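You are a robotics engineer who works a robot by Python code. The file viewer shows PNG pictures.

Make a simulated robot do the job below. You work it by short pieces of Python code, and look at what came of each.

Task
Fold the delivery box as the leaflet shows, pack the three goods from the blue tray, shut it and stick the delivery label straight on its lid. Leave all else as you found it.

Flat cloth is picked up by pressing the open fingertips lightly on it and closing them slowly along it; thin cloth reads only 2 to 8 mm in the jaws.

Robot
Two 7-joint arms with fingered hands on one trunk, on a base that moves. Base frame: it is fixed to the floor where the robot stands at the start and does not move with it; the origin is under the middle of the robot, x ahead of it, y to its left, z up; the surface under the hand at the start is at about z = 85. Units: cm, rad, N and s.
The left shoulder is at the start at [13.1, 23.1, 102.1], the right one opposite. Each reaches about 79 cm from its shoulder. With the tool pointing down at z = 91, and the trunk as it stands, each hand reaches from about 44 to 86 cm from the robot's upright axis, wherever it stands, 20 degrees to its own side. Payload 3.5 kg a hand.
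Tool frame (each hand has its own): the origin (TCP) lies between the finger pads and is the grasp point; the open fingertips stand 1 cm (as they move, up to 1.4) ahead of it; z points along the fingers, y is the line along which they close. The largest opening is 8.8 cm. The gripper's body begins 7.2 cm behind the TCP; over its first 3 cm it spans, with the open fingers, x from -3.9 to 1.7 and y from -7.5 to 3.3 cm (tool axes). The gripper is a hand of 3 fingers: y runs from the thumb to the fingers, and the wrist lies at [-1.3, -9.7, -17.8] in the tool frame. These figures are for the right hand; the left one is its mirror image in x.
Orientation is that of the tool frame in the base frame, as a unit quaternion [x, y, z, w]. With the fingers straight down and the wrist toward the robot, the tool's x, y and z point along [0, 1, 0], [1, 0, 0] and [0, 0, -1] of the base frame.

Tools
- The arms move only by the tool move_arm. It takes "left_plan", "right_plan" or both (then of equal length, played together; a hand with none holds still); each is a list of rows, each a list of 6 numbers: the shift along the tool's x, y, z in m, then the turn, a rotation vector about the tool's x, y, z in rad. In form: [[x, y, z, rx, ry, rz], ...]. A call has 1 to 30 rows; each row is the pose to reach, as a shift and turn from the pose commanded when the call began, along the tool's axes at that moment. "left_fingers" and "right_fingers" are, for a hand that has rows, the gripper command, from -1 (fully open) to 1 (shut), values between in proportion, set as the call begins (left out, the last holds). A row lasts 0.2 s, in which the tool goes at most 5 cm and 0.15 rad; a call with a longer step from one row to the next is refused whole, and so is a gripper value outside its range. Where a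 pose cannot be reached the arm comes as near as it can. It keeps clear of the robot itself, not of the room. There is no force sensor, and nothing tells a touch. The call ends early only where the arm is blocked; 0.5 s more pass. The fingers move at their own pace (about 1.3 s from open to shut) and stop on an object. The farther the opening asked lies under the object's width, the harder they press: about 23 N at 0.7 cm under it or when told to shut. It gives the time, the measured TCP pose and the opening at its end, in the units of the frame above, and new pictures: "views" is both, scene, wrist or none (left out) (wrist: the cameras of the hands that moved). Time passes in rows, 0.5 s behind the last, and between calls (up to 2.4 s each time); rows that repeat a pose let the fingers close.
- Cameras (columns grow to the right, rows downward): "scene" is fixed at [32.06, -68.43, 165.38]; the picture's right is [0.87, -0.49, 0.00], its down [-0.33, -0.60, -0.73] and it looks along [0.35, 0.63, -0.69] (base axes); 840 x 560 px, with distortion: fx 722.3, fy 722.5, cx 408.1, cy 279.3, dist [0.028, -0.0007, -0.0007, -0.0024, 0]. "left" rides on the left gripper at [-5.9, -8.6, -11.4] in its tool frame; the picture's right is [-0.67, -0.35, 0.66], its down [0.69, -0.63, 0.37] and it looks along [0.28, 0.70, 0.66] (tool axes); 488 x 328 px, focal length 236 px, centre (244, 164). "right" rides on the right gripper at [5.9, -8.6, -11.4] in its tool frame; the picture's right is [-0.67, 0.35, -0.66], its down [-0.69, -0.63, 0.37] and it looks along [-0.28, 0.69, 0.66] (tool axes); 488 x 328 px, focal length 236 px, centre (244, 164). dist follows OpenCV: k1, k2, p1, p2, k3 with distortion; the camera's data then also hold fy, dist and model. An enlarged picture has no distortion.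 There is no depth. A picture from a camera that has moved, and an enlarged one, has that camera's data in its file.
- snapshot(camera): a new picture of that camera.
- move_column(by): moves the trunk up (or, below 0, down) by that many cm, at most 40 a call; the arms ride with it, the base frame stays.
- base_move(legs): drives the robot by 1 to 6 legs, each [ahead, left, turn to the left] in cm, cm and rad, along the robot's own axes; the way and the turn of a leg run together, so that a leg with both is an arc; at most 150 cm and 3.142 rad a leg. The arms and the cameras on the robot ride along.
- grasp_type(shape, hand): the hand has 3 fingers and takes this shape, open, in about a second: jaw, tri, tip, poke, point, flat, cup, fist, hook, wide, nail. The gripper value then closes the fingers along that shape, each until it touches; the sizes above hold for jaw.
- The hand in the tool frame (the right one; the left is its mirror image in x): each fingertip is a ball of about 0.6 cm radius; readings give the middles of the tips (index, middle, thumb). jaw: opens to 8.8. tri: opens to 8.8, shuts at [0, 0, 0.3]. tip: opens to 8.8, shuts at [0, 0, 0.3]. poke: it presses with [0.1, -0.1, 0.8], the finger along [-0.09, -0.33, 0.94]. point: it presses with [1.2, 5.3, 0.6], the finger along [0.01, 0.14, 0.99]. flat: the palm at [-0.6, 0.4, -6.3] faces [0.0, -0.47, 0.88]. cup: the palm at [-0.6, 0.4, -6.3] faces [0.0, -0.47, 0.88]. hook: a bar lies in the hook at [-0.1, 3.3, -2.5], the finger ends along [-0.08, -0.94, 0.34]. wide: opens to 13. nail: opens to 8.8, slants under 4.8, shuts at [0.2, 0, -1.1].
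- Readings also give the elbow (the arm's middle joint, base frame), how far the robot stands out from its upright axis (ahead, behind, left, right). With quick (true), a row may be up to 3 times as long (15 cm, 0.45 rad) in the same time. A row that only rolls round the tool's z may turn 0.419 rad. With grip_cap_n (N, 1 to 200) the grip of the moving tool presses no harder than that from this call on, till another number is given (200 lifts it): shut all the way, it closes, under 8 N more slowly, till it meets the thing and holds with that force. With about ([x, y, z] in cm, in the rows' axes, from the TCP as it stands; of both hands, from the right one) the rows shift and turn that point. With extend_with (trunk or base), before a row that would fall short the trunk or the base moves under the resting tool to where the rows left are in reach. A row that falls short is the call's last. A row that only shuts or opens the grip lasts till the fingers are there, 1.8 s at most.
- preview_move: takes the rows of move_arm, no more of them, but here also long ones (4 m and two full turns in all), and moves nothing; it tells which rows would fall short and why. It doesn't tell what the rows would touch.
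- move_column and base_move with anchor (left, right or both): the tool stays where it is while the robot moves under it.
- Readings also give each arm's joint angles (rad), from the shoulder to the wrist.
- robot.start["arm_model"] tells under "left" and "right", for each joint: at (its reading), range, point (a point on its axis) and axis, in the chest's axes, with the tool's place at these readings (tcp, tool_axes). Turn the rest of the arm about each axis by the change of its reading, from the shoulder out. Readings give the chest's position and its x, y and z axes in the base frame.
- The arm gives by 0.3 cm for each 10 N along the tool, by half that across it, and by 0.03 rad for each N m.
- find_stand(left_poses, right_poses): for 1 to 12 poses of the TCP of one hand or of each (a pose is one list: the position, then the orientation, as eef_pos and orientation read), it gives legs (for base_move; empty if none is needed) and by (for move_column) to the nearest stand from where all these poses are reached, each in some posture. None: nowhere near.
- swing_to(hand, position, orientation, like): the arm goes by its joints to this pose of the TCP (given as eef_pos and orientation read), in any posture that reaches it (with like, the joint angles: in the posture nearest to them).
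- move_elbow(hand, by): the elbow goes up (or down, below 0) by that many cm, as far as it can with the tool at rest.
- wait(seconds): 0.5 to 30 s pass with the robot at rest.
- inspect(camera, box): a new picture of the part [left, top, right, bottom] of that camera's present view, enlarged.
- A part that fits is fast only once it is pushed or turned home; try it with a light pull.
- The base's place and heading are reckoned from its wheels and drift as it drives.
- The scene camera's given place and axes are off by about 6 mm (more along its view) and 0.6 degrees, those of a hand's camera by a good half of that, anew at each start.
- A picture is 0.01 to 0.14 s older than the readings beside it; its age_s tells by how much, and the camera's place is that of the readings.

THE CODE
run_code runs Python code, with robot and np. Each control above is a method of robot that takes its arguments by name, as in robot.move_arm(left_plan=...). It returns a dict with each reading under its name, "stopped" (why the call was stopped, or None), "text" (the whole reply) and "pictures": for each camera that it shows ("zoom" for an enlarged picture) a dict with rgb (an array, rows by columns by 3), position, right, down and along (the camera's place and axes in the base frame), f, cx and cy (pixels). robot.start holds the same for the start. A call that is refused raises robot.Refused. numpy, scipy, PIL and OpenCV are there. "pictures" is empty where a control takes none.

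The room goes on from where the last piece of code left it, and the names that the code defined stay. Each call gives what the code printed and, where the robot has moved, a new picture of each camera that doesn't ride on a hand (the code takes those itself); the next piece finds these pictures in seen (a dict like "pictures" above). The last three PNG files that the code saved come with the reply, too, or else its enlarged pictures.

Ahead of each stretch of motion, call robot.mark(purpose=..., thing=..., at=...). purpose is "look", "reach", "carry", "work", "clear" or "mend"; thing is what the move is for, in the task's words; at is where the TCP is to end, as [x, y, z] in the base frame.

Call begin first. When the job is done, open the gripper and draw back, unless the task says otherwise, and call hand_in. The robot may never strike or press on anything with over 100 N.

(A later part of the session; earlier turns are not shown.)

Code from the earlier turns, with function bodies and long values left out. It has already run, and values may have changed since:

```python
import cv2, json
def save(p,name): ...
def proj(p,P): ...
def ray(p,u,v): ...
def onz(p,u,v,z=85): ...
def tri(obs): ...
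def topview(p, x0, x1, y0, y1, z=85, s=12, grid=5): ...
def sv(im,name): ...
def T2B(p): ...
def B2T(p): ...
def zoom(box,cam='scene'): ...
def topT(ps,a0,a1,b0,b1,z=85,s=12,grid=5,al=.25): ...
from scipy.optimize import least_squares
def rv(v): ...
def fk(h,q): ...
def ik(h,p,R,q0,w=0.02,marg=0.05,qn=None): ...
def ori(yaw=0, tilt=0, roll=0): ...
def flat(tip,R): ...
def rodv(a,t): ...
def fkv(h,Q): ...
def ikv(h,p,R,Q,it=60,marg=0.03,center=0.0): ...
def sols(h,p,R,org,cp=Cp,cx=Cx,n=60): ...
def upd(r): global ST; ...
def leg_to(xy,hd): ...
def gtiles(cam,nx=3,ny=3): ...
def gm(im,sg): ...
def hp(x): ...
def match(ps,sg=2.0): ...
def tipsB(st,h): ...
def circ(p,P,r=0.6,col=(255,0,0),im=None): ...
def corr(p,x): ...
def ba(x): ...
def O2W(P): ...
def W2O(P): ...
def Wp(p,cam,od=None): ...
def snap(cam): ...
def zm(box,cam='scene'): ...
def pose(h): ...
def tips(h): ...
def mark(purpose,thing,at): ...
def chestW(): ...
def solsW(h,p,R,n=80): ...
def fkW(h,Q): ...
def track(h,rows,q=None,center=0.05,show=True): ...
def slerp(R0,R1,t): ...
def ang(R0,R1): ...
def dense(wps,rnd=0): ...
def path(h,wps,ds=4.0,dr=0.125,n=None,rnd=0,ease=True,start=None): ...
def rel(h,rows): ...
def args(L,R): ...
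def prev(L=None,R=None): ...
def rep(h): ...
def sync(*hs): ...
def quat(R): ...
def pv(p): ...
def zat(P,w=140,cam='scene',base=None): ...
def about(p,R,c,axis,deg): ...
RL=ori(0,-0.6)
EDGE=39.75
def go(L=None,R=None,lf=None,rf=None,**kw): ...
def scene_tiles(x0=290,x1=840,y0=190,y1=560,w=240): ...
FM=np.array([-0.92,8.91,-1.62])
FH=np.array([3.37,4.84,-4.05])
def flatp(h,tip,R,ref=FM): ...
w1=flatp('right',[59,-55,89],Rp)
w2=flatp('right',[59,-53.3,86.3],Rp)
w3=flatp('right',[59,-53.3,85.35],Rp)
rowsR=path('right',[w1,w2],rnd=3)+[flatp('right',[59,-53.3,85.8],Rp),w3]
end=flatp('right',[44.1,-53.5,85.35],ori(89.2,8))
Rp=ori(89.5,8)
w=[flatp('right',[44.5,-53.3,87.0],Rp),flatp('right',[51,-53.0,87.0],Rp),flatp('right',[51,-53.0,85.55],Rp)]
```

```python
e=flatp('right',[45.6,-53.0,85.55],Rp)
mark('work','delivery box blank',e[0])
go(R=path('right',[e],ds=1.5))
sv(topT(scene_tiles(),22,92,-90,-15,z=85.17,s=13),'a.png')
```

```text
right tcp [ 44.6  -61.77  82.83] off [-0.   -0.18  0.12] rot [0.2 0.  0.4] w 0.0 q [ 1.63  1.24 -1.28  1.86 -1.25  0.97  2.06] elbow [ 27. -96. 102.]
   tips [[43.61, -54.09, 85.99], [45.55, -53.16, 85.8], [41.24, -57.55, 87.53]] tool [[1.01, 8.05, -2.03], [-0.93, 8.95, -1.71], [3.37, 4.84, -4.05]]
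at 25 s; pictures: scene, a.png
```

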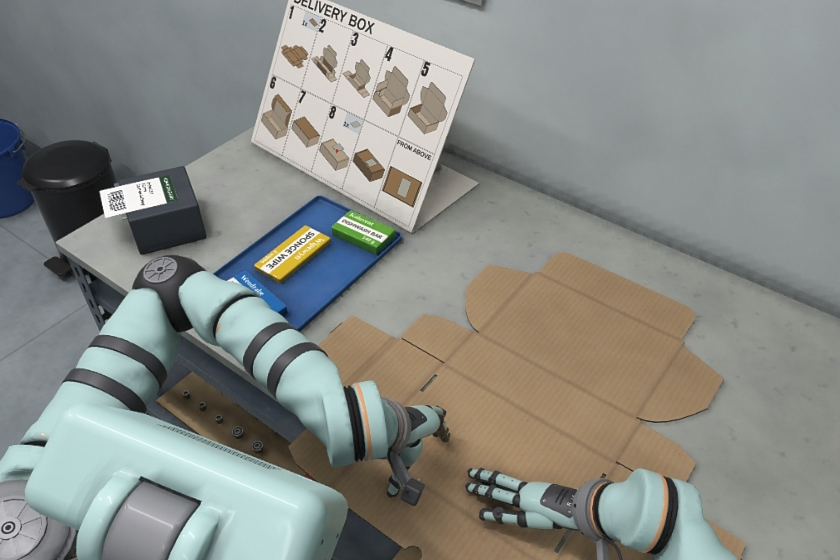

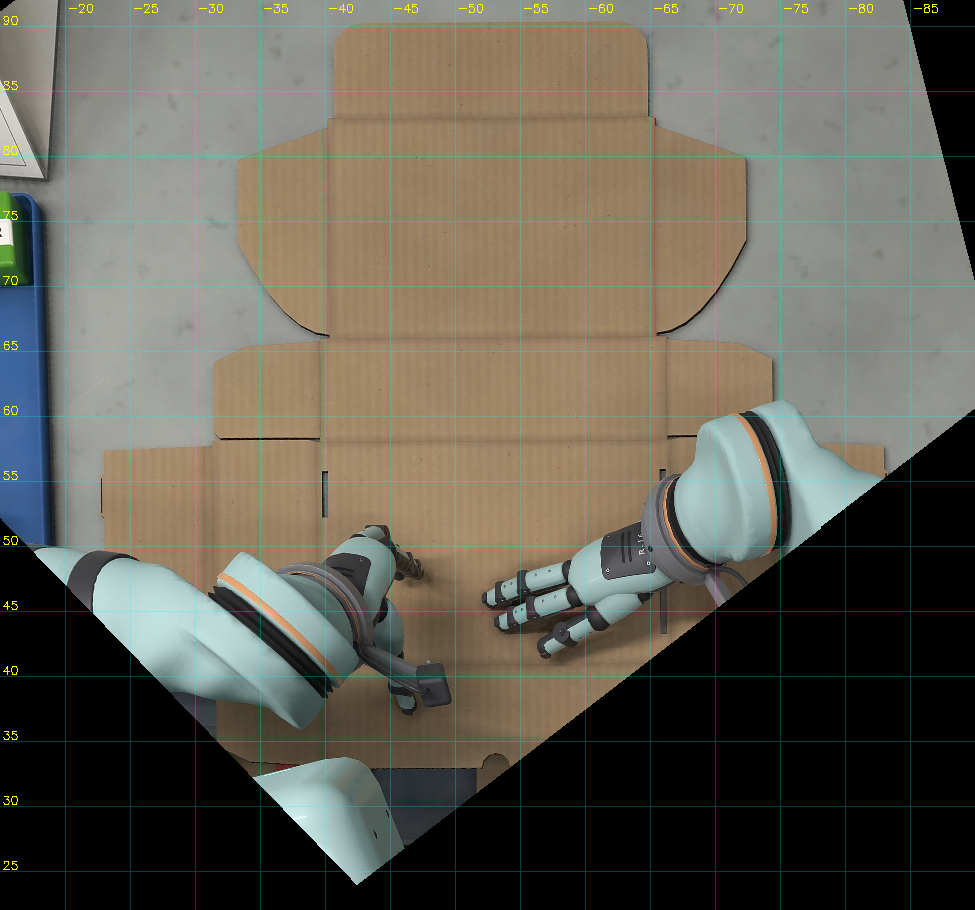

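```python
Rc=snap('right'); Lc=snap('left'); sv(np.hstack([Lc['rgb'],Rc['rgb']]),'a.png')
save(zat([39,-32,85],130),'b.png')
save(zat([57,-82,85],130),'c.png')
```

```text
at 25 s; pictures: a.png, b.png, c.png
```

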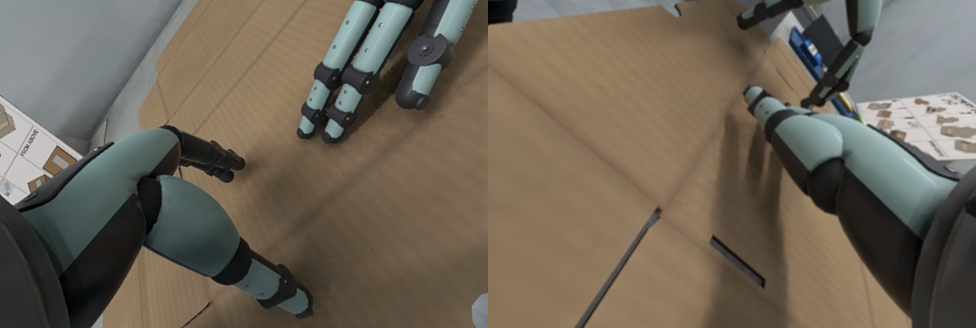

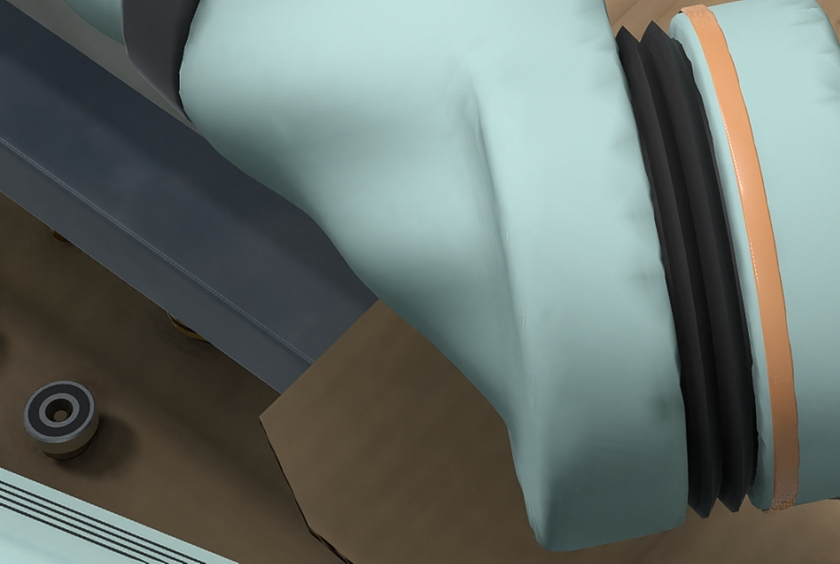

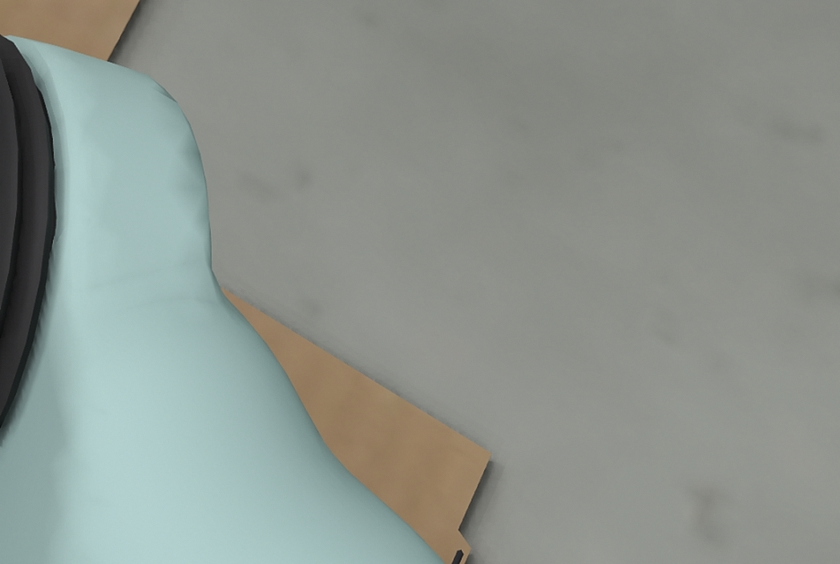

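```python
e1=flatp('right',[45.6,-53.0,84.75],Rp)
mark('mend','delivery box blank',e1[0])
go(R=path('right',[e1],ds=0.4,ease=False))
e2=flatp('right',[40.7,-53.0,84.75],Rp)
mark('work','delivery box blank',e2[0])
go(R=path('right',[e2],ds=1.5))
sv(topT(scene_tiles(),22,92,-90,-15,z=85.17,s=13),'a.png')
```

```text
right tcp [ 44.59 -61.59  82.24] off [-0.01  0.    0.33] rot [ 1.2 -0.1  0. ] w 0.0 q [ 1.61  1.24 -1.27  1.86 -1.24  0.95  2.05] elbow [ 27. -96. 102.]
   tips [[43.73, -53.92, 85.69], [45.6, -52.76, 85.67], [41.25, -57.43, 87.01]] tool [[0.92, 8.11, -2.18], [-0.94, 9.27, -1.97], [3.37, 4.84, -4.05]]
right tcp [ 39.94 -61.52  82.37] off [0.23 0.07 0.46] rot [ 1.4 -0.2 -0.3] w 0.0 q [ 1.59  1.33 -1.28  2.07 -1.29  0.84  2.21] elbow [ 25. -98. 103.]
   tips [[39.03, -53.89, 85.68], [40.98, -52.92, 85.65], [36.61, -57.36, 87.15]] tool [[1.01, 8.05, -2.02], [-0.93, 9.03, -1.82], [3.37, 4.84, -4.05]]
at 27 s; pictures: scene, a.png
```

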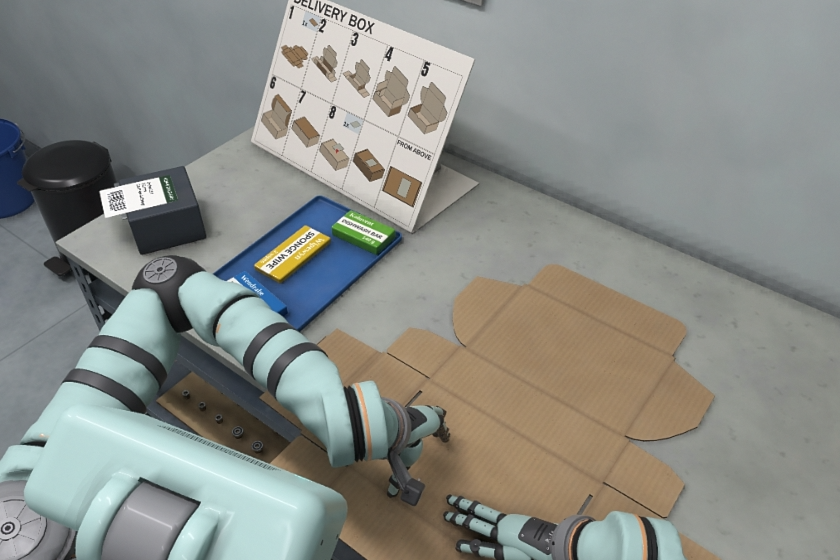

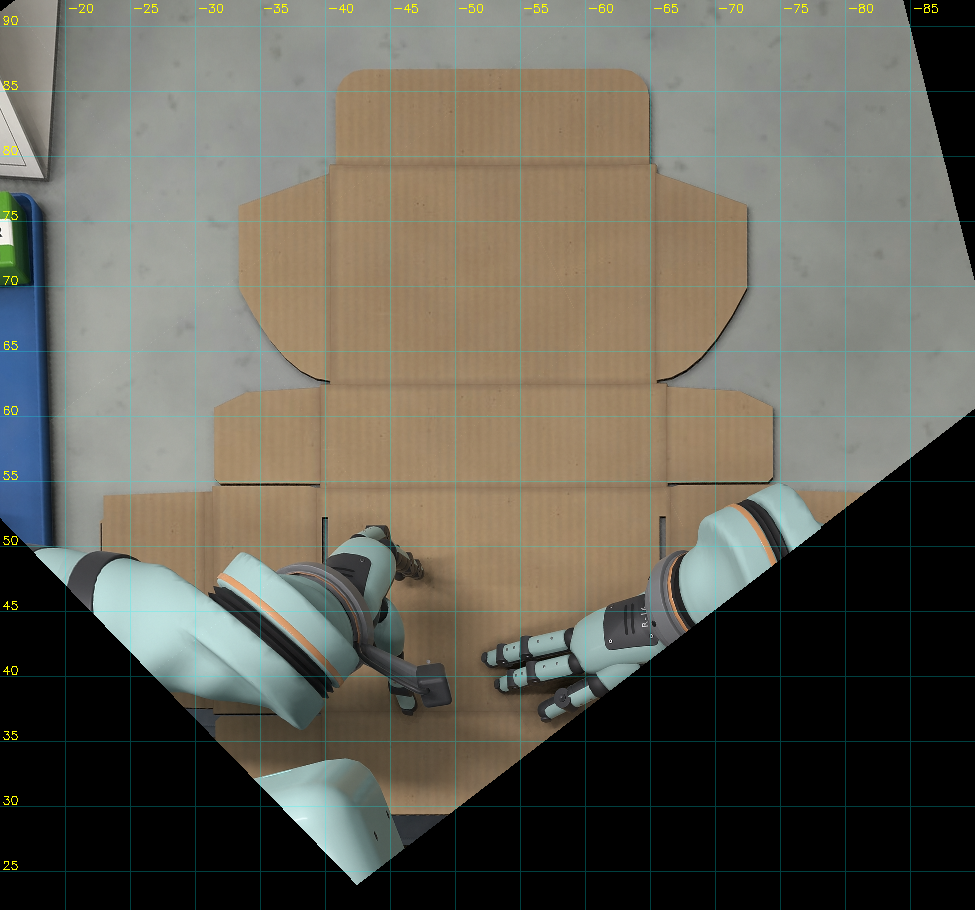

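```python
e2=flatp('right',[39.35,-53.0,84.75],Rp)
mark('work','delivery box blank',e2[0])
go(R=path('right',[e2],ds=0.7,ease=False))
sv(topT(scene_tiles(),22,92,-90,-15,z=85.17,s=13),'a.png')
```

```text
right tcp [ 38.48 -61.56  82.39] off [0.13 0.03 0.48] rot [ 1.6 -0.2 -0.4] w 8.04 q [ 1.58  1.36 -1.28  2.12 -1.3   0.81  2.25] elbow [ 24. -99. 103.]
   tips [[37.61, -54.05, 85.74], [39.43, -53.09, 85.51], [35.16, -57.41, 87.18]] tool [[0.98, 7.95, -2.05], [-0.82, 8.88, -1.65], [3.37, 4.84, -4.05]]
at 28 s; pictures: scene, a.png
```

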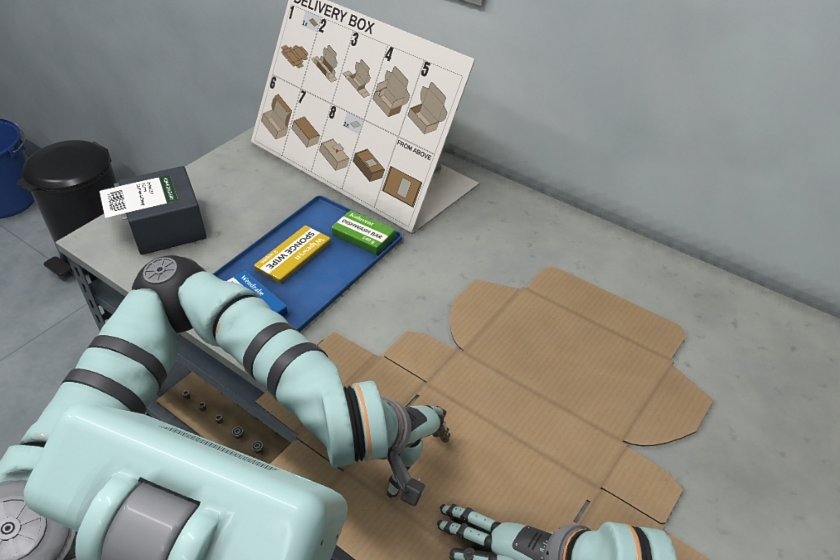

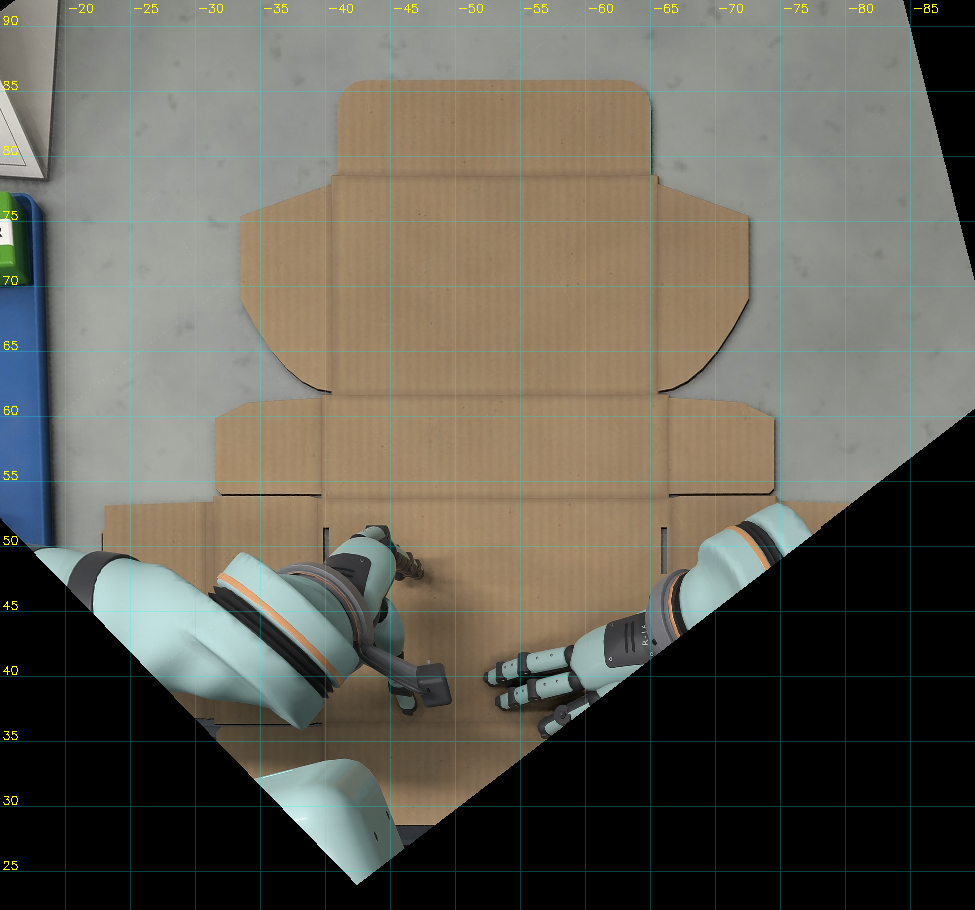

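```python
AF,AB,BC=36.3,53.7,-53.05
RL=ori(0,1.5); plh=np.array([42.35,-47,85.8])
Rs=ori(88,9)
ready=flatp('right',[59.0,-76.3,86.4],Rs)
wR=[flatp('right',[40,-53.5,88],ori(89.5,8)),flatp('right',[57.5,-75,89],Rs),ready]
rowsR=path('right',wR,rnd=2.5)
under=flatp('right',[59.2,-63.3,86.3],ori(90,9))
track('right',rowsR+path('right',[under],start=ready),show=3)
prev(R=[ready,under])
```

```text
0 [ 1.63  1.35 -1.28  2.08 -1.29  0.89  2.23] err 0.00 elbow [ 25. -98. 104.] wrist [ 40. -74. 100.]
3 [ 1.59  1.41 -1.23  1.76 -1.12  1.17  1.76] err 0.00 elbow [ 23. -99. 104.] wrist [ 47. -82. 102.]
6 [ 1.61  1.32 -1.26  1.27 -1.13  1.52  1.34] err 0.00 elbow [ 26. -98. 103.] wrist [ 53. -91. 102.]
9 [ 1.66  1.07 -1.36  0.63 -1.22  1.87  0.89] err 0.00 elbow [ 30. -92. 101.] wrist [ 59. -97.  99.]
12 [ 1.66  1.05 -1.3   0.89 -1.18  1.63  1.19] err 0.00 elbow [ 31. -92. 101.] wrist [ 59. -89.  99.]
14 [ 1.68  1.   -1.28  0.95 -1.19  1.55  1.3 ] err 0.00 elbow [ 32. -90. 101.] wrist [ 60. -84.  99.]
every row is in reach
right fingertips at the last pose, as now bent (base frame): [[78.1, -36.4, 86.5], [79.4, -34.8, 86.4], [77.2, -40.5, 88.0]]
at 28 s; pictures: scene
```

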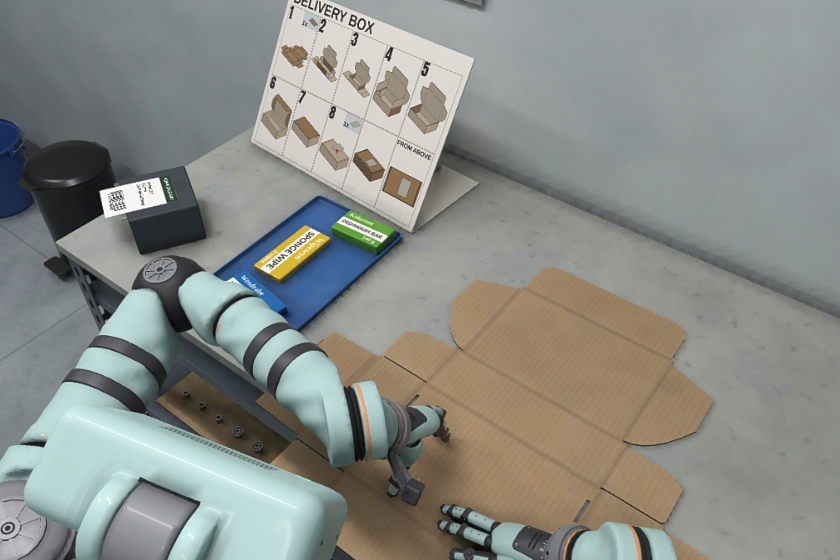

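```python
mark('reach','back wall of the delivery box',ready[0])
go(L=path('left',[(plh+[0,0,.6],RL),(plh,RL)],n=4),R=rowsR)
def rockL(deg): return about(plh,RL,[EDGE,0,85],[0,-1,0],deg)
mark('work','delivery box blank',rockL(19)[0])
go(L=[rockL(d) for d in (2,5,9,13,16.5,19)])
sv(snap('right')['rgb'],'a.png'); save(zat([60,-66,89],260),'b.png')
```

```text
left tcp [ 42.27 -47.36  86.07] off [-0.08 -0.36  0.27] rot [ 0.2  0.1 -0.2] w 8.08 q [ 1.84  0.87 -1.25  2.2   1.67 -2.02  2.38] elbow [ 33. -17. 104.]
   tips [[47.13, -47.84, 85.98], [47.35, -46.41, 85.95], [37.2, -47.3, 85.83]] tool [[-0.46, 4.86, 0.2], [0.97, 5.07, 0.24], [0.04, -5.07, 0.12]]
right tcp [ 57.55 -84.82  83.49] off [-0.23 -0.01  0.08] rot [-0. -0.  0.] w 8.04 q [ 1.65  1.11 -1.34  0.71 -1.21  1.83  0.94] elbow [ 30. -93. 102.]
   tips [[56.88, -77.11, 86.83], [58.83, -76.42, 86.11], [54.32, -80.55, 88.25]] tool [[0.94, 8.11, -2.1], [-0.99, 8.74, -1.27], [3.37, 4.84, -4.05]]
left tcp [ 41.63 -47.15  86.86] off [-0.32 -0.15  0.26] rot [-0.1  0.6 -0.2] w 7.85 q [ 1.88  0.83 -1.4   2.38  1.45 -2.25  2.71] elbow [ 34. -18. 105.]
   tips [[46.27, -47.62, 88.33], [46.39, -46.19, 88.36], [37.23, -47.19, 85.11]] tool [[-0.46, 4.86, 0.2], [0.97, 4.98, 0.21], [-0.05, -4.73, 0.15]]
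at 33 s; pictures: scene, a.png, b.png
```

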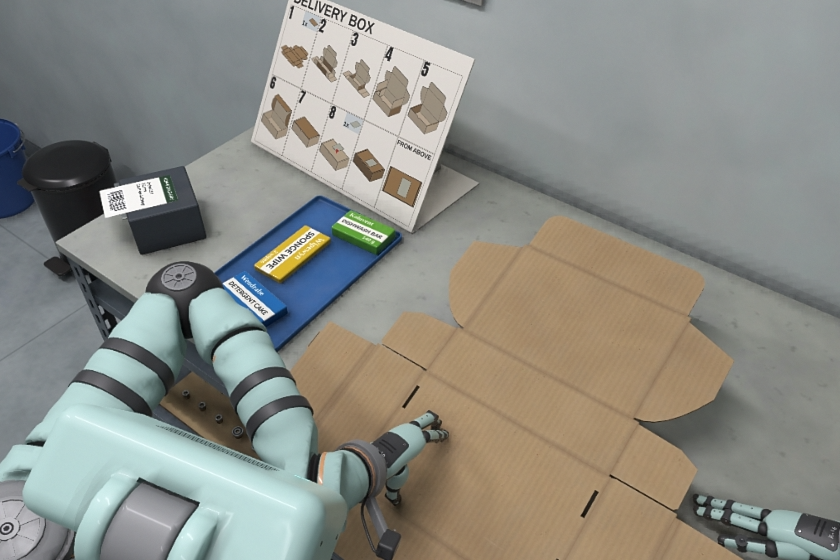

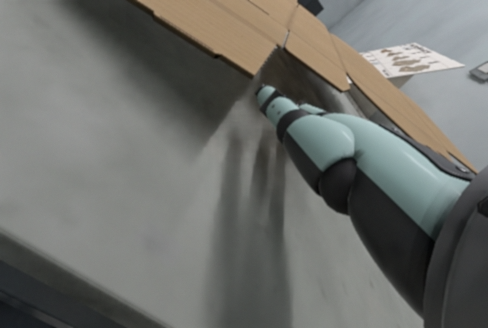

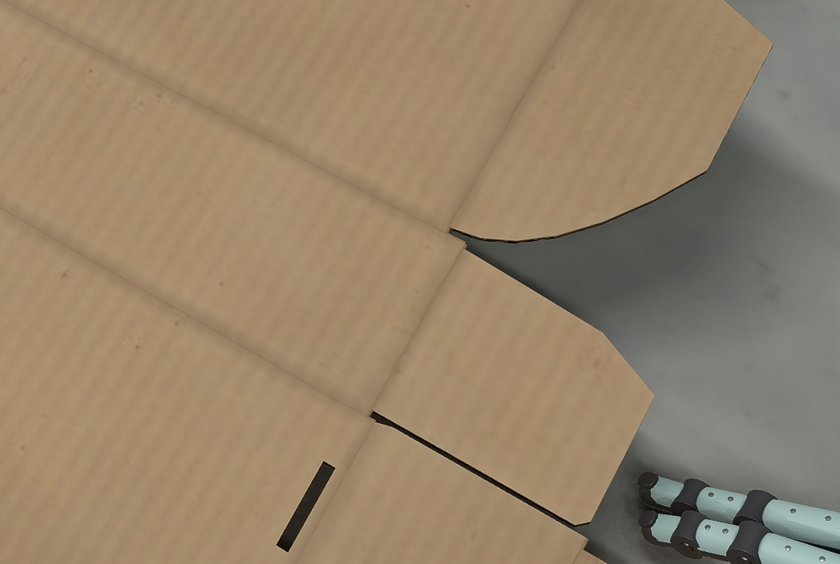

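```python
def onpl(p,u,v,ax,val):
    d=ray(p,u,v); return p['position']+d*(val-p['position'][ax])/d[ax]
z=zat([60,-66,89],260); Rc=snap('right')
for nm,uv,b in [('ear outer-far',(654,396),-74.6),('ear outer-near',(591,522),-74.6),('back crease',(373,413),-66.4),('lid crease',(452,229),-65.6),('flap far',(773,45),-72.6),('flap near',(708,170),-72.6)]:
    print(nm,onpl(z,*uv,1,b))
print(onpl(Rc,251,76,1,-83.05),onpl(Rc,349,87,1,-74.6),onpl(Rc,284,47,1,-74.6))
print(tri([(z,654,396),(Rc,349,88)]))
```

```text
ear outer-far [ 85.783 -74.6    55.959]
ear outer-near [ 94.081 -74.6    30.485]
back crease [ 57.202 -66.4    83.713]
lid crease [ 64.311 -65.6    87.383]
flap far [ 78.79  -72.6    90.198]
flap near [ 75.565 -72.6    85.043]
[ 52.614 -83.05   88.996] [ 59.101 -74.6    91.541] [ 53.404 -74.6    89.488]
(array([ 58.926, -75.001,  91.471]), [0.11019462128947104, 0.11019462128946698])
at 35 s; pictures: 160_zoom.png
```

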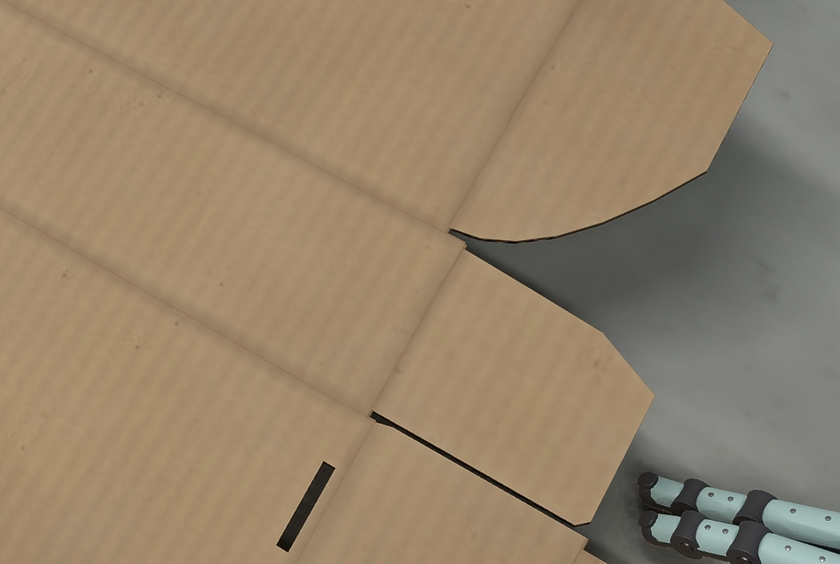

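```python
Rs=ori(90,12)
def hinge(phi): 
    s=AB-EDGE; return np.array([EDGE+s*np.cos(np.radians(phi)),85.1+s*np.sin(np.radians(phi))])
def backp(psi,phi,r,b=-64.0,R=Rs):
    h=hinge(phi); c,s=np.cos(np.radians(psi)),np.sin(np.radians(psi)); q=h+r*np.array([c,s])+0.9*np.array([s,-c])
    return flatp('right',[q[0],b,q[1]],R,FH)
w1=flatp('right',[59.9,-64.3,86.4],Rs); w0=flatp('right',[59.6,-72,86.4],ori(89,11))
w2=flatp('right',[56.6,-64.3,88.5],Rs,FH)
rows=path('right',[w0,w1,w2],ds=2.2,rnd=1)
mark('reach','back wall of the delivery box',w2[0])
go(R=rows)
sv(snap('right')['rgb'],'a.png'); save(zat([58,-66,89],260),'b.png')
```

```text
right tcp [ 59.99 -68.12  83.57] off [0.02 0.07 0.04] rot [0.3 0.1 0.2] w 8.04 q [ 1.69  0.9  -1.26  0.87 -1.16  1.54  1.3 ] elbow [ 33. -88. 101.]
   tips [[59.03, -60.65, 87.35], [60.96, -59.85, 86.67], [56.62, -64.27, 88.56]] tool [[0.94, 8.11, -2.1], [-0.99, 8.74, -1.27], [3.37, 4.84, -4.05]]
at 38 s; pictures: scene, a.png, b.png
```

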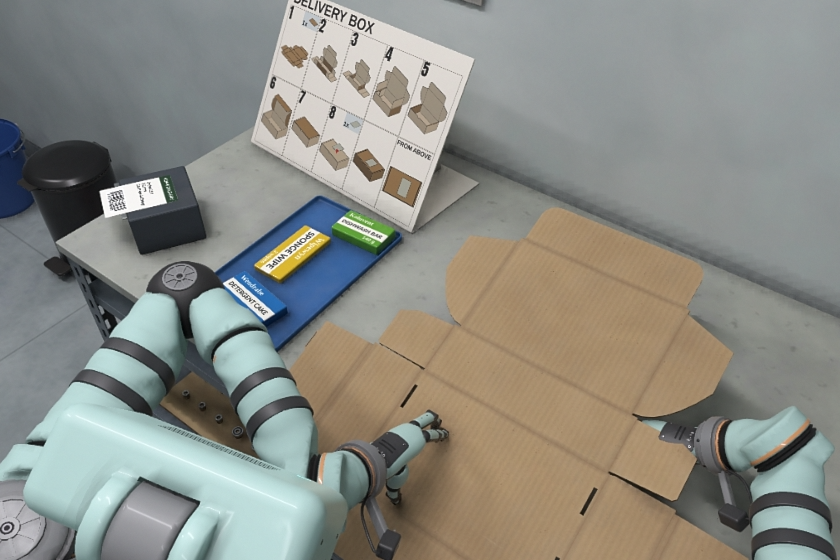

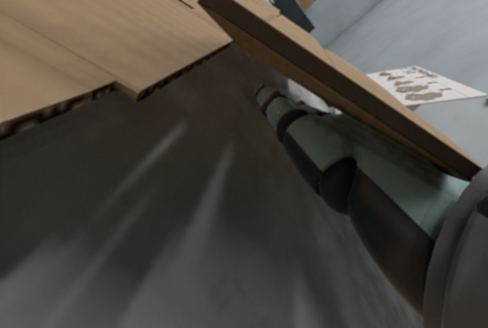

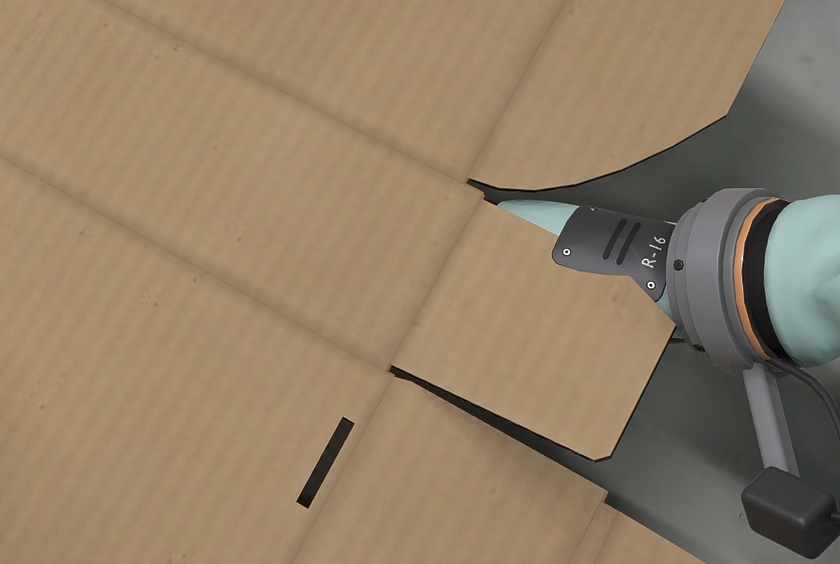

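```python
seq=[(22,19,3.8),(29,19,4.2),(37,19,4.7),(45,17.5,5.1),(52,14,5.4),(59,10,5.5),(66,6,5.5),(73,2.5,5.5),(80,0,5.5),(87,-.5,5.5),(94,-.5,5.5),(100,-.5,5.5),(104,-.5,5.5)]
rR=[backp(ps,max(ph,0),r,-64.6) for ps,ph,r in seq]; rL=[rockL(ph) for ps,ph,r in seq]
mark('work','back wall of the delivery box',rR[-1][0])
go(L=rL,R=rR)
Rc=snap('right'); Lc=snap('left'); sv(np.hstack([Lc['rgb'],Rc['rgb']]),'a.png')
```

```text
left tcp [ 41.97 -47.5   87.01] off [-0.39 -0.5   1.23] rot [ 0.  -1.9 -0.3] w 7.64 q [ 1.87  0.88 -1.26  2.21  1.67 -2.02  2.4 ] elbow [ 33. -18. 105.]
   tips [[46.83, -47.98, 87.06], [46.35, -46.87, 86.91], [37.25, -47.52, 86.62]] tool [[-0.46, 4.86, 0.2], [0.65, 4.36, 0.32], [-0.05, -4.73, 0.15]]
right tcp [ 56.61 -68.84  85.35] off [ 0.   -0.35 -0.34] rot [-0.1 -0.  -0.1] w 0.03 q [ 1.66  1.05 -1.23  1.14 -1.15  1.44  1.46] elbow [ 31. -92. 102.]
   tips [[55.68, -61.34, 89.08], [57.61, -60.55, 88.4], [53.37, -64.97, 89.99]] tool [[0.94, 8.11, -2.1], [-0.99, 8.74, -1.27], [3.24, 4.74, -3.74]]
at 41 s; pictures: scene, a.png
```

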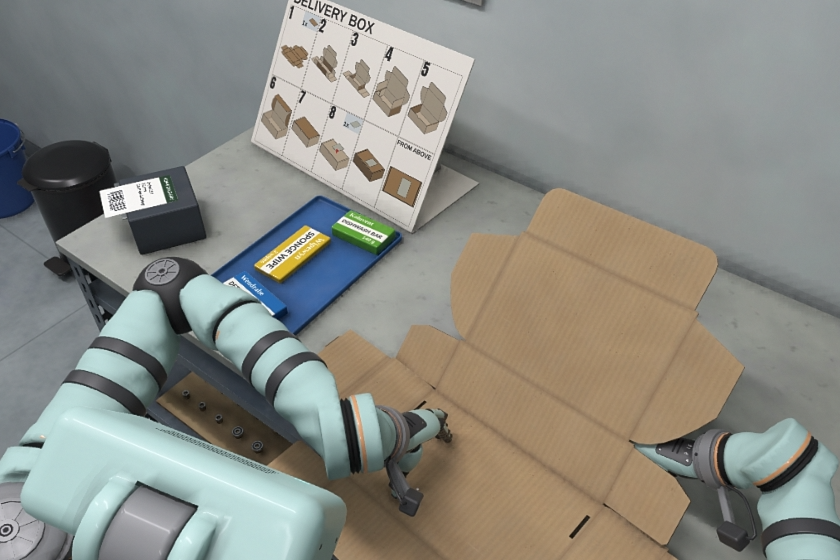

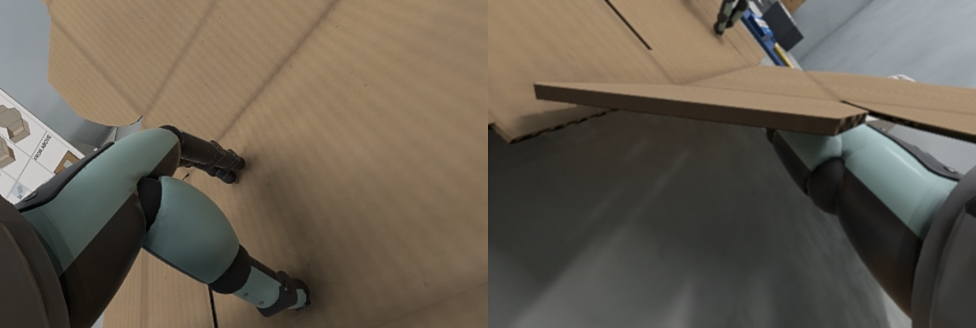

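```python
HX,HY,HW,WH,LL,LW=8.7,13.6,13.35,7.87,16.9,12.55
def Hm(R,t): M=np.eye(4); M[:3,:3]=R; M[:3,3]=t; return M
def hin(M,pt,axis,deg):
    R=rv(np.array(axis,float)*np.radians(deg)); pt=np.array(pt,float); return M@Hm(R,pt-R@pt)
DEF=dict(a=45,b=-53.05,z=85.17,yaw=0,pitch=0,roll=0,F=0,B=0,D=0,T=0,FL=0,FR=0,BL=0,BR=0,DL=0,DR=0,SL=0,SR=0,IL=0,IR=0)
def frames(s):
    d=np.radians; M=Hm(rv([0,0,d(s['yaw'])])@rv([0,-d(s['pitch']),0])@rv([d(s['roll']),0,0]),[s['a'],s['b'],s['z']]); f={'base':M}
    f['F']=hin(M,[-HX,0,0],[0,1,0],s['F']); f['B']=hin(M,[HX,0,0],[0,-1,0],s['B'])
    f['D']=hin(f['B'],[HX+WH,0,0],[0,-1,0],s['D']); f['T']=hin(f['D'],[HX+WH+LL,0,0],[0,-1,0],s['T'])
    for n,g in (('L',1),('R',-1)):
        for w in 'FB': f[w+n]=hin(f[w],[0,g*HW,0],[g,0,0],s[w+n])
        f['D'+n]=hin(f['D'],[0,g*LW,0],[g,0,0],s['D'+n])
        f['S'+n]=hin(M,[0,g*HY,0],[g,0,0],s['S'+n]); f['G'+n]=hin(f['S'+n],[0,g*21.65,0],[g,0,0],s['I'+n]/2); f['I'+n]=hin(f['G'+n],[0,g*22.3,0],[g,0,0],s['I'+n]/2)
    return f
x1=HX+WH; x2=x1+LL
POLY={'base':[(-HX,-HY),(-HX,HY),(HX,HY),(HX,-HY)],'F':[(-HX,-HW),(-HX,HW),(-x1,HW),(-x1,-HW)],'B':[(HX,-HW),(HX,HW),(x1,HW),(x1,-HW)],
 'D':[(x1,-LW),(x1,LW),(x2,LW),(x2,-LW)],'T':[(x2,-12.1),(x2,12.1),(x2+5.6,12.1),(x2+7.4,10.3),(x2+7.4,-10.3),(x2+5.6,-12.1)]}
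for n,g in (('L',1),('R',-1)):
    for w,sx in (('F',-1),('B',1)): POLY[w+n]=[(sx*x,g*y) for x,y in [(8.95,HW),(8.95,21.2),(9.25,21.5),(14.8,21.5),(16.0,19.0),(16.4,HW)]]
    POLY['D'+n]=[(x,g*y) for x,y in [(16.8,LW),(17.5,14.4),(19.2,16.3),(21.3,17.9),(23.9,19.55),(30.3,19.55),(32.8,LW)]]
    POLY['S'+n]=[(x,g*y) for x,y in [(-8.8,HY),(-8.8,21.65),(8.8,21.65),(8.8,HY)]]
    POLY['I'+n]=[(x,g*y) for x,y in [(-8.35,22.3),(-8.05,30),(8.05,30),(8.35,22.3)]]
SLOT=[[(sx*x,g*y) for x,y in [(2.85,12.75),(6.3,12.75),(6.3,13.2),(2.85,13.2)]] for sx in (1,-1) for g in (1,-1)]
def pt(f,n,x,y,z=0): return (f[n]@np.array([x,y,z,1.]))[:3]
def draw(p,s,col=(255,0,0),im=None):
    im=p['rgb'].copy() if im is None else im; f=frames(s)
    for n,pl in list(POLY.items())+[('base',q) for q in SLOT]:
        P=np.array([pt(f,n,*q) for q in pl])
        for A,Bq in zip(P,np.roll(P,1,0)):
            Q=np.linspace(A,Bq,12); ok=(Q-p['position'])@p['along']>1.0; uv=np.clip(proj(p,Q),-5000,5000)
            for i in range(11):
                if ok[i] and ok[i+1]: cv2.line(im,tuple(int(x) for x in uv[i]),tuple(int(x) for x in uv[i+1]),col,1)
    return im
def fit(s,keys,obs,w=0.01):
    def res(x):
        t=dict(s); t.update(zip(keys,x)); f=frames(t); r=[]
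        for p,n,x_,y_,u,v in obs:
            P=pt(f,n,x_,y_); r+=list((proj(p,P)-[u,v])*((P-p['position'])@p['along'])/p['f']*10)
        return np.r_[r,w*(x-np.array([s[k] for k in keys]))]
    so=least_squares(res,np.array([s[k] for k in keys],float),loss='soft_l1',f_scale=2); t=dict(s); t.update(zip(keys,[float(v) for v in so.x]))
    print({k:round(t[k],2) for k in keys},'res mm',np.round(np.linalg.norm(so.fun[:2*len(obs)].reshape(-1,2),axis=1),1)); return t
Sz=zm([260,170,800,560]); save(Sz,'a.png')
sv(cv2.resize(Lc['rgb'],None,fx=2,fy=2,interpolation=cv2.INTER_CUBIC),'b.png'); sv(cv2.resize(Rc['rgb'],None,fx=2,fy=2,interpolation=cv2.INTER_CUBIC),'c.png')
```

```text
at 43 s; pictures: a.png, b.png, c.png
```

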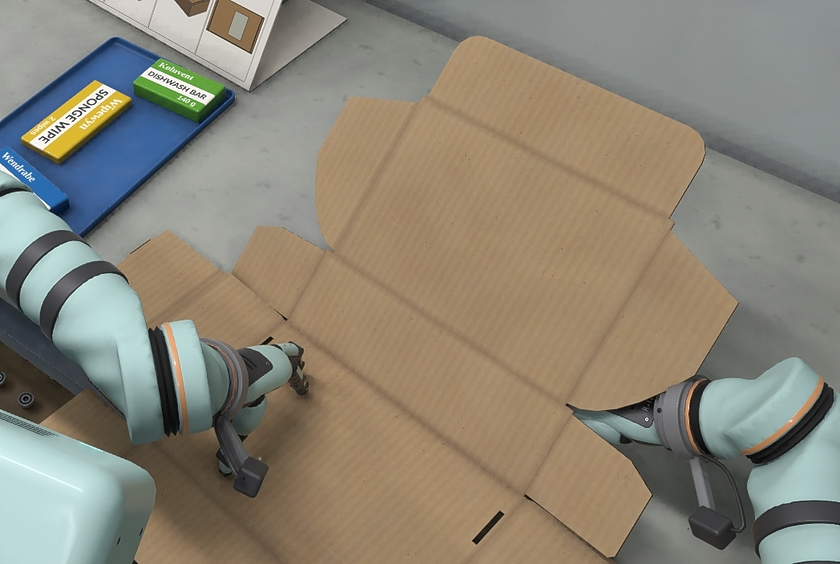

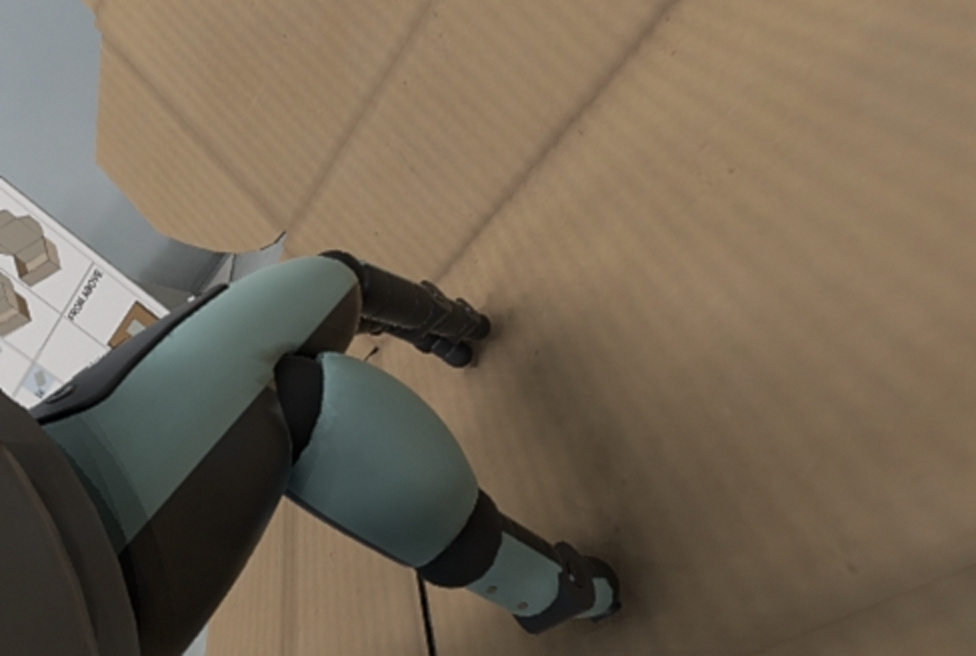

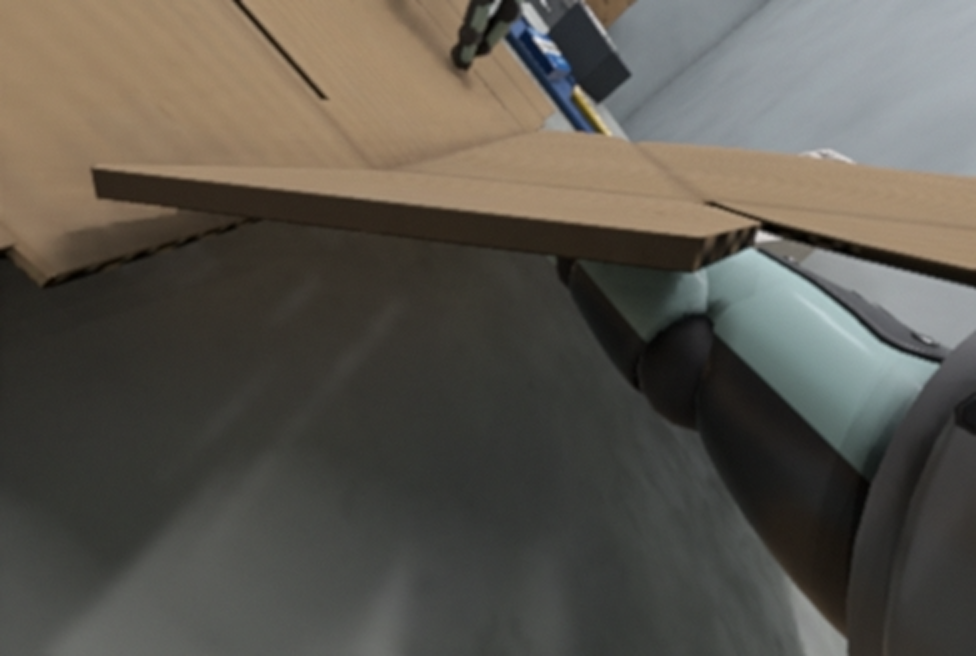

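```python
obs=[(Sz,'base',HX,HW,288,319),(Sz,'base',HX,-HW,526,495),(Sz,'D',x1,LW,333,250),(Sz,'D',x1,-LW,567,404),(Sz,'D',x2,LW,426,96),(Sz,'D',x2,-LW,673,220),
(Sz,'DR',30.3,-19.55,739,303),(Sz,'DL',30.3,19.55,347,97),(Sz,'BR',14.8,-21.5,652,494),(Sz,'BL',14.8,21.5,257,227),(Sz,'SL',8.8,21.65,221,271),(Sz,'IL',8.05,30,166,230),
(Sz,'base',6.3,-12.97,502,512),(Sz,'base',2.85,-12.97,474,543),
(Lc,'D',x1,LW,286/2,233/2),(Lc,'DL',30.3,19.55,97/2,30/2),(Lc,'DL',23.9,19.55,97/2,160/2),(Lc,'D',x2,LW,0,0)][:-1]+[(Rc,'base',-HX,-HW,326/2,98/2),(Rc,'D',x1,-LW,708/2,203/2),(Rc,'BR',14.8,-21.5,702/2,236/2),(Rc,'BR',9.25,-21.5,95/2,166/2),(Rc,'SR',8.8,-21.65,46/2,282/2)]
S=fit(dict(DEF,B=25,pitch=10,z=87,a=42),['a','b','z','yaw','pitch','roll','B','D','BR','BL','SL','SR','DL','DR'],obs)
sv(draw(Sz,S),'a.png'); sv(np.hstack([draw(Lc,S),draw(Rc,S)]),'b.png')
f=frames(S)
for q in [(-HX,HY),(-HX,-HY),(HX,HY),(HX,-HY)]: print(pt(f,'base',*q))
Mi=np.linalg.inv(f['base']); print((Mi@np.c_[tips('left'),np.ones(3)].T).T); print((np.linalg.inv(f['B'])@np.c_[tips('right'),np.ones(3)].T).T)
```

```text
{'a': 45.41, 'b': -54.42, 'z': 80.83, 'yaw': -2.88, 'pitch': 43.12, 'roll': -9.33, 'B': 0.79, 'D': -8.63, 'BR': 4.0, 'BL': 1.31, 'SL': 5.59, 'SR': -5.26, 'DL': 65.56, 'DR': -14.09} res mm [  1.6   7.3   0.7   7.2   4.9   0.7   3.   15.    8.1   4.5   5.   10.5   2.4   7.2   9.4  37.9   2.1 147.    6.    4.9   4.9   1.9]
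[ 41.25  -40.776  73.279]
[ 36.889 -67.431  76.498]
[ 53.935 -41.415  85.172]
[ 49.574 -68.07   88.391]
[[ 5.051  5.803  4.797  1.   ]
 [ 4.556  6.832  5.235  1.   ]
 [-2.245  4.771 10.948  1.   ]]
[[ 13.344  -6.108  -2.312   1.   ]
 [ 14.236  -4.948  -3.946   1.   ]
 [ 12.437 -10.146  -0.825   1.   ]]
at 43 s; pictures: a.png, b.png
```

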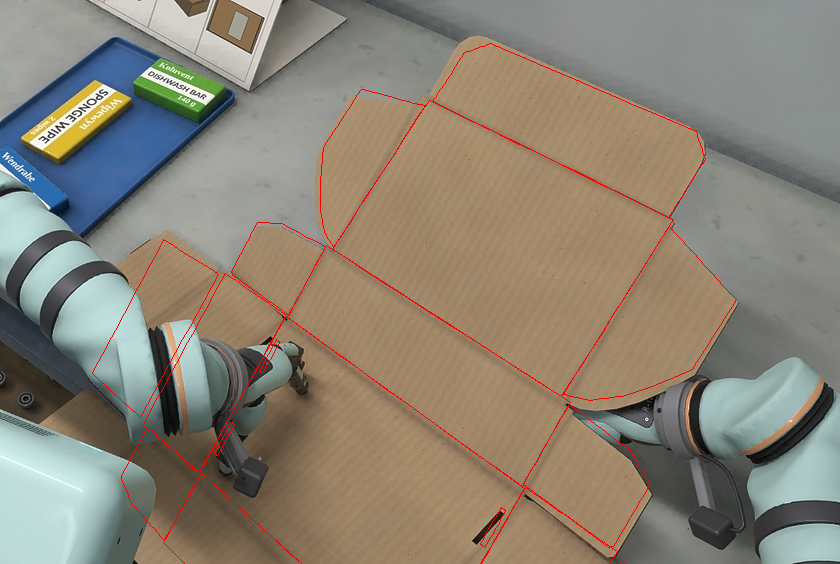

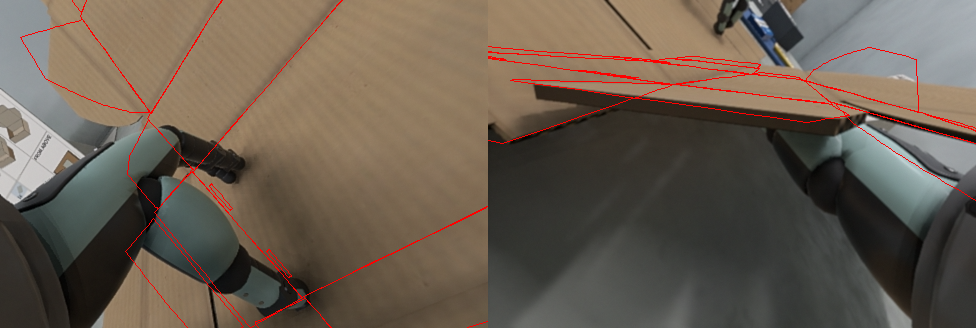

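```python
obs=obs[:15]+[(Lc,'DL',30.3,19.55,97/2,160/2),(Lc,'DL',23.9,19.55,157/2,232/2),(Lc,'D',x2,LW,100/2,33/2),(Rc,'base',6.3,-12.97,326/2,98/2)]+obs[-4:]
S=fit(dict(DEF,B=25,pitch=10,z=87,a=42),['a','b','z','yaw','pitch','roll','B','D','BR','BL','SL','SR','DL','DR'],obs)
sv(draw(Sz,S),'a.png'); sv(np.hstack([draw(Lc,S),draw(Rc,S)]),'b.png')
def info(S):
    f=frames(S)
    for q in [(-HX,HY),(-HX,-HY),(HX,HY),(HX,-HY)]: print('corner',q,pt(f,'base',*q))
    for h,n in (('left','base'),('right','base'),('right','B')): print(h,'in',n,np.round((np.linalg.inv(f[n])@np.c_[tips(h),np.ones(3)].T).T[:,:3],2).tolist())
info(S)
```

```text
{'a': 42.67, 'b': -53.95, 'z': 86.61, 'yaw': -7.2, 'pitch': 2.02, 'roll': -4.83, 'B': 44.61, 'D': -6.34, 'BR': 7.99, 'BL': -7.35, 'SL': 6.02, 'SR': 3.22, 'DL': 3.73, 'DR': -11.79} res mm [ 4.3  2.5  5.2  2.9  6.5  0.9  2.7  5.6  3.4  1.7  2.   5.7  2.9  4.5  3.8  7.2  5.2 14.1  7.6  7.4  6.7 10.3  6.5]
corner (-8.7, 13.6) [ 35.783 -39.418  85.164]
corner (-8.7, -13.6) [ 32.305 -66.297  87.452]
corner (8.7, 13.6) [ 53.035 -41.598  85.777]
corner (8.7, -13.6) [ 49.557 -68.477  88.065]
left in base [[3.4, 6.39, 0.86], [2.77, 7.44, 0.83], [-6.17, 5.66, 0.7]]
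right in base [[13.91, -5.85, 1.49], [15.7, -4.77, 0.84], [12.11, -9.81, 2.13]]
right in B [[13.46, -5.85, -2.6], [14.27, -4.77, -4.32], [12.63, -9.81, -0.88]]
at 43 s; pictures: a.png, b.png
```

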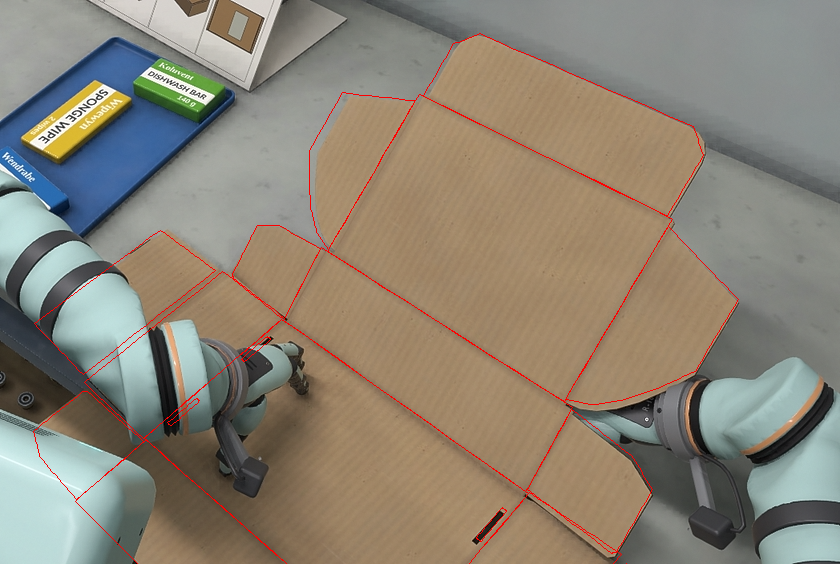

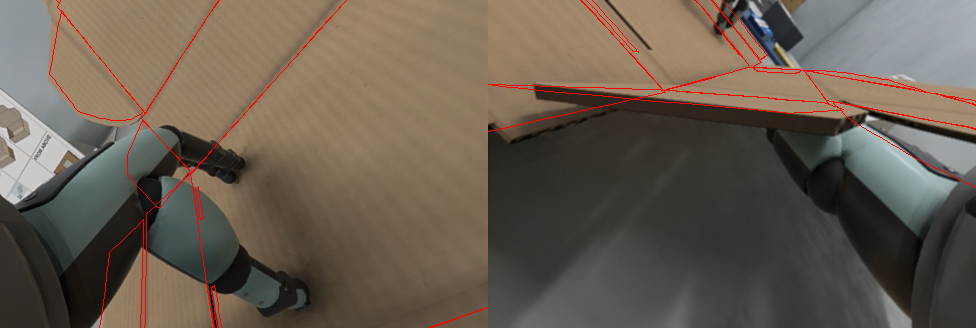

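```python
f=frames(S)
wps=[flatp('right',pt(f,'B',15.5,-9.9,-1.2),ori(88,18),FH),flatp('right',pt(f,'D',19.5,-10.1,-1.5),ori(87,24),FH),flatp('right',pt(f,'D',26.5,-10.2,-1.6),ori(86,26),FH)]
rows=path('right',wps,ds=1.6,dr=0.06,rnd=1)
print(len(rows),[np.round(p+R@FH,1) for p,R in wps]); track('right',rows,show=4); prev(R=rows)
```

```text
10 [array([ 55.6, -65.2,  91.9]), array([ 58.6, -65.6,  94.2]), array([ 64. , -66. ,  98.7])]
0 [ 1.67  1.01 -1.22  1.06 -1.13  1.47  1.41] err 0.00 elbow [ 31. -91. 101.] wrist [ 58. -82. 101.]
4 [ 1.73  0.81 -1.2   0.56 -1.08  1.71  1.15] err 0.00 elbow [ 34. -85. 101.] wrist [ 63. -85. 101.]
8 [ 1.9   0.63 -1.33  0.11 -1.03  1.93  0.97] err 3.53 elbow [ 35. -79. 104.] wrist [ 63. -85. 106.]
9 [ 1.9   0.63 -1.34  0.11 -1.01  1.92  0.98] err 3.96 elbow [ 35. -79. 104.] wrist [ 63. -85. 106.]
right hand would fall short: row 7, 8, 9, 10 (row 7: the arm is stretched; short by 1.2 cm and 0.0 rad; no clear posture reaches the last pose from here; it does with the base 10.0 cm ahead and 0.0 to the left; it does with the tool turned by [0.157, -0.454, -0.227] rad about the base axes; with extend_with the robot looks for a place from which the rows are in reach)
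right fingertips at the last pose, as now bent (base frame): [[86.0, -31.0, 98.5], [87.5, -29.6, 97.9], [85.2, -35.4, 98.6]]
at 45 s; pictures: scene
```

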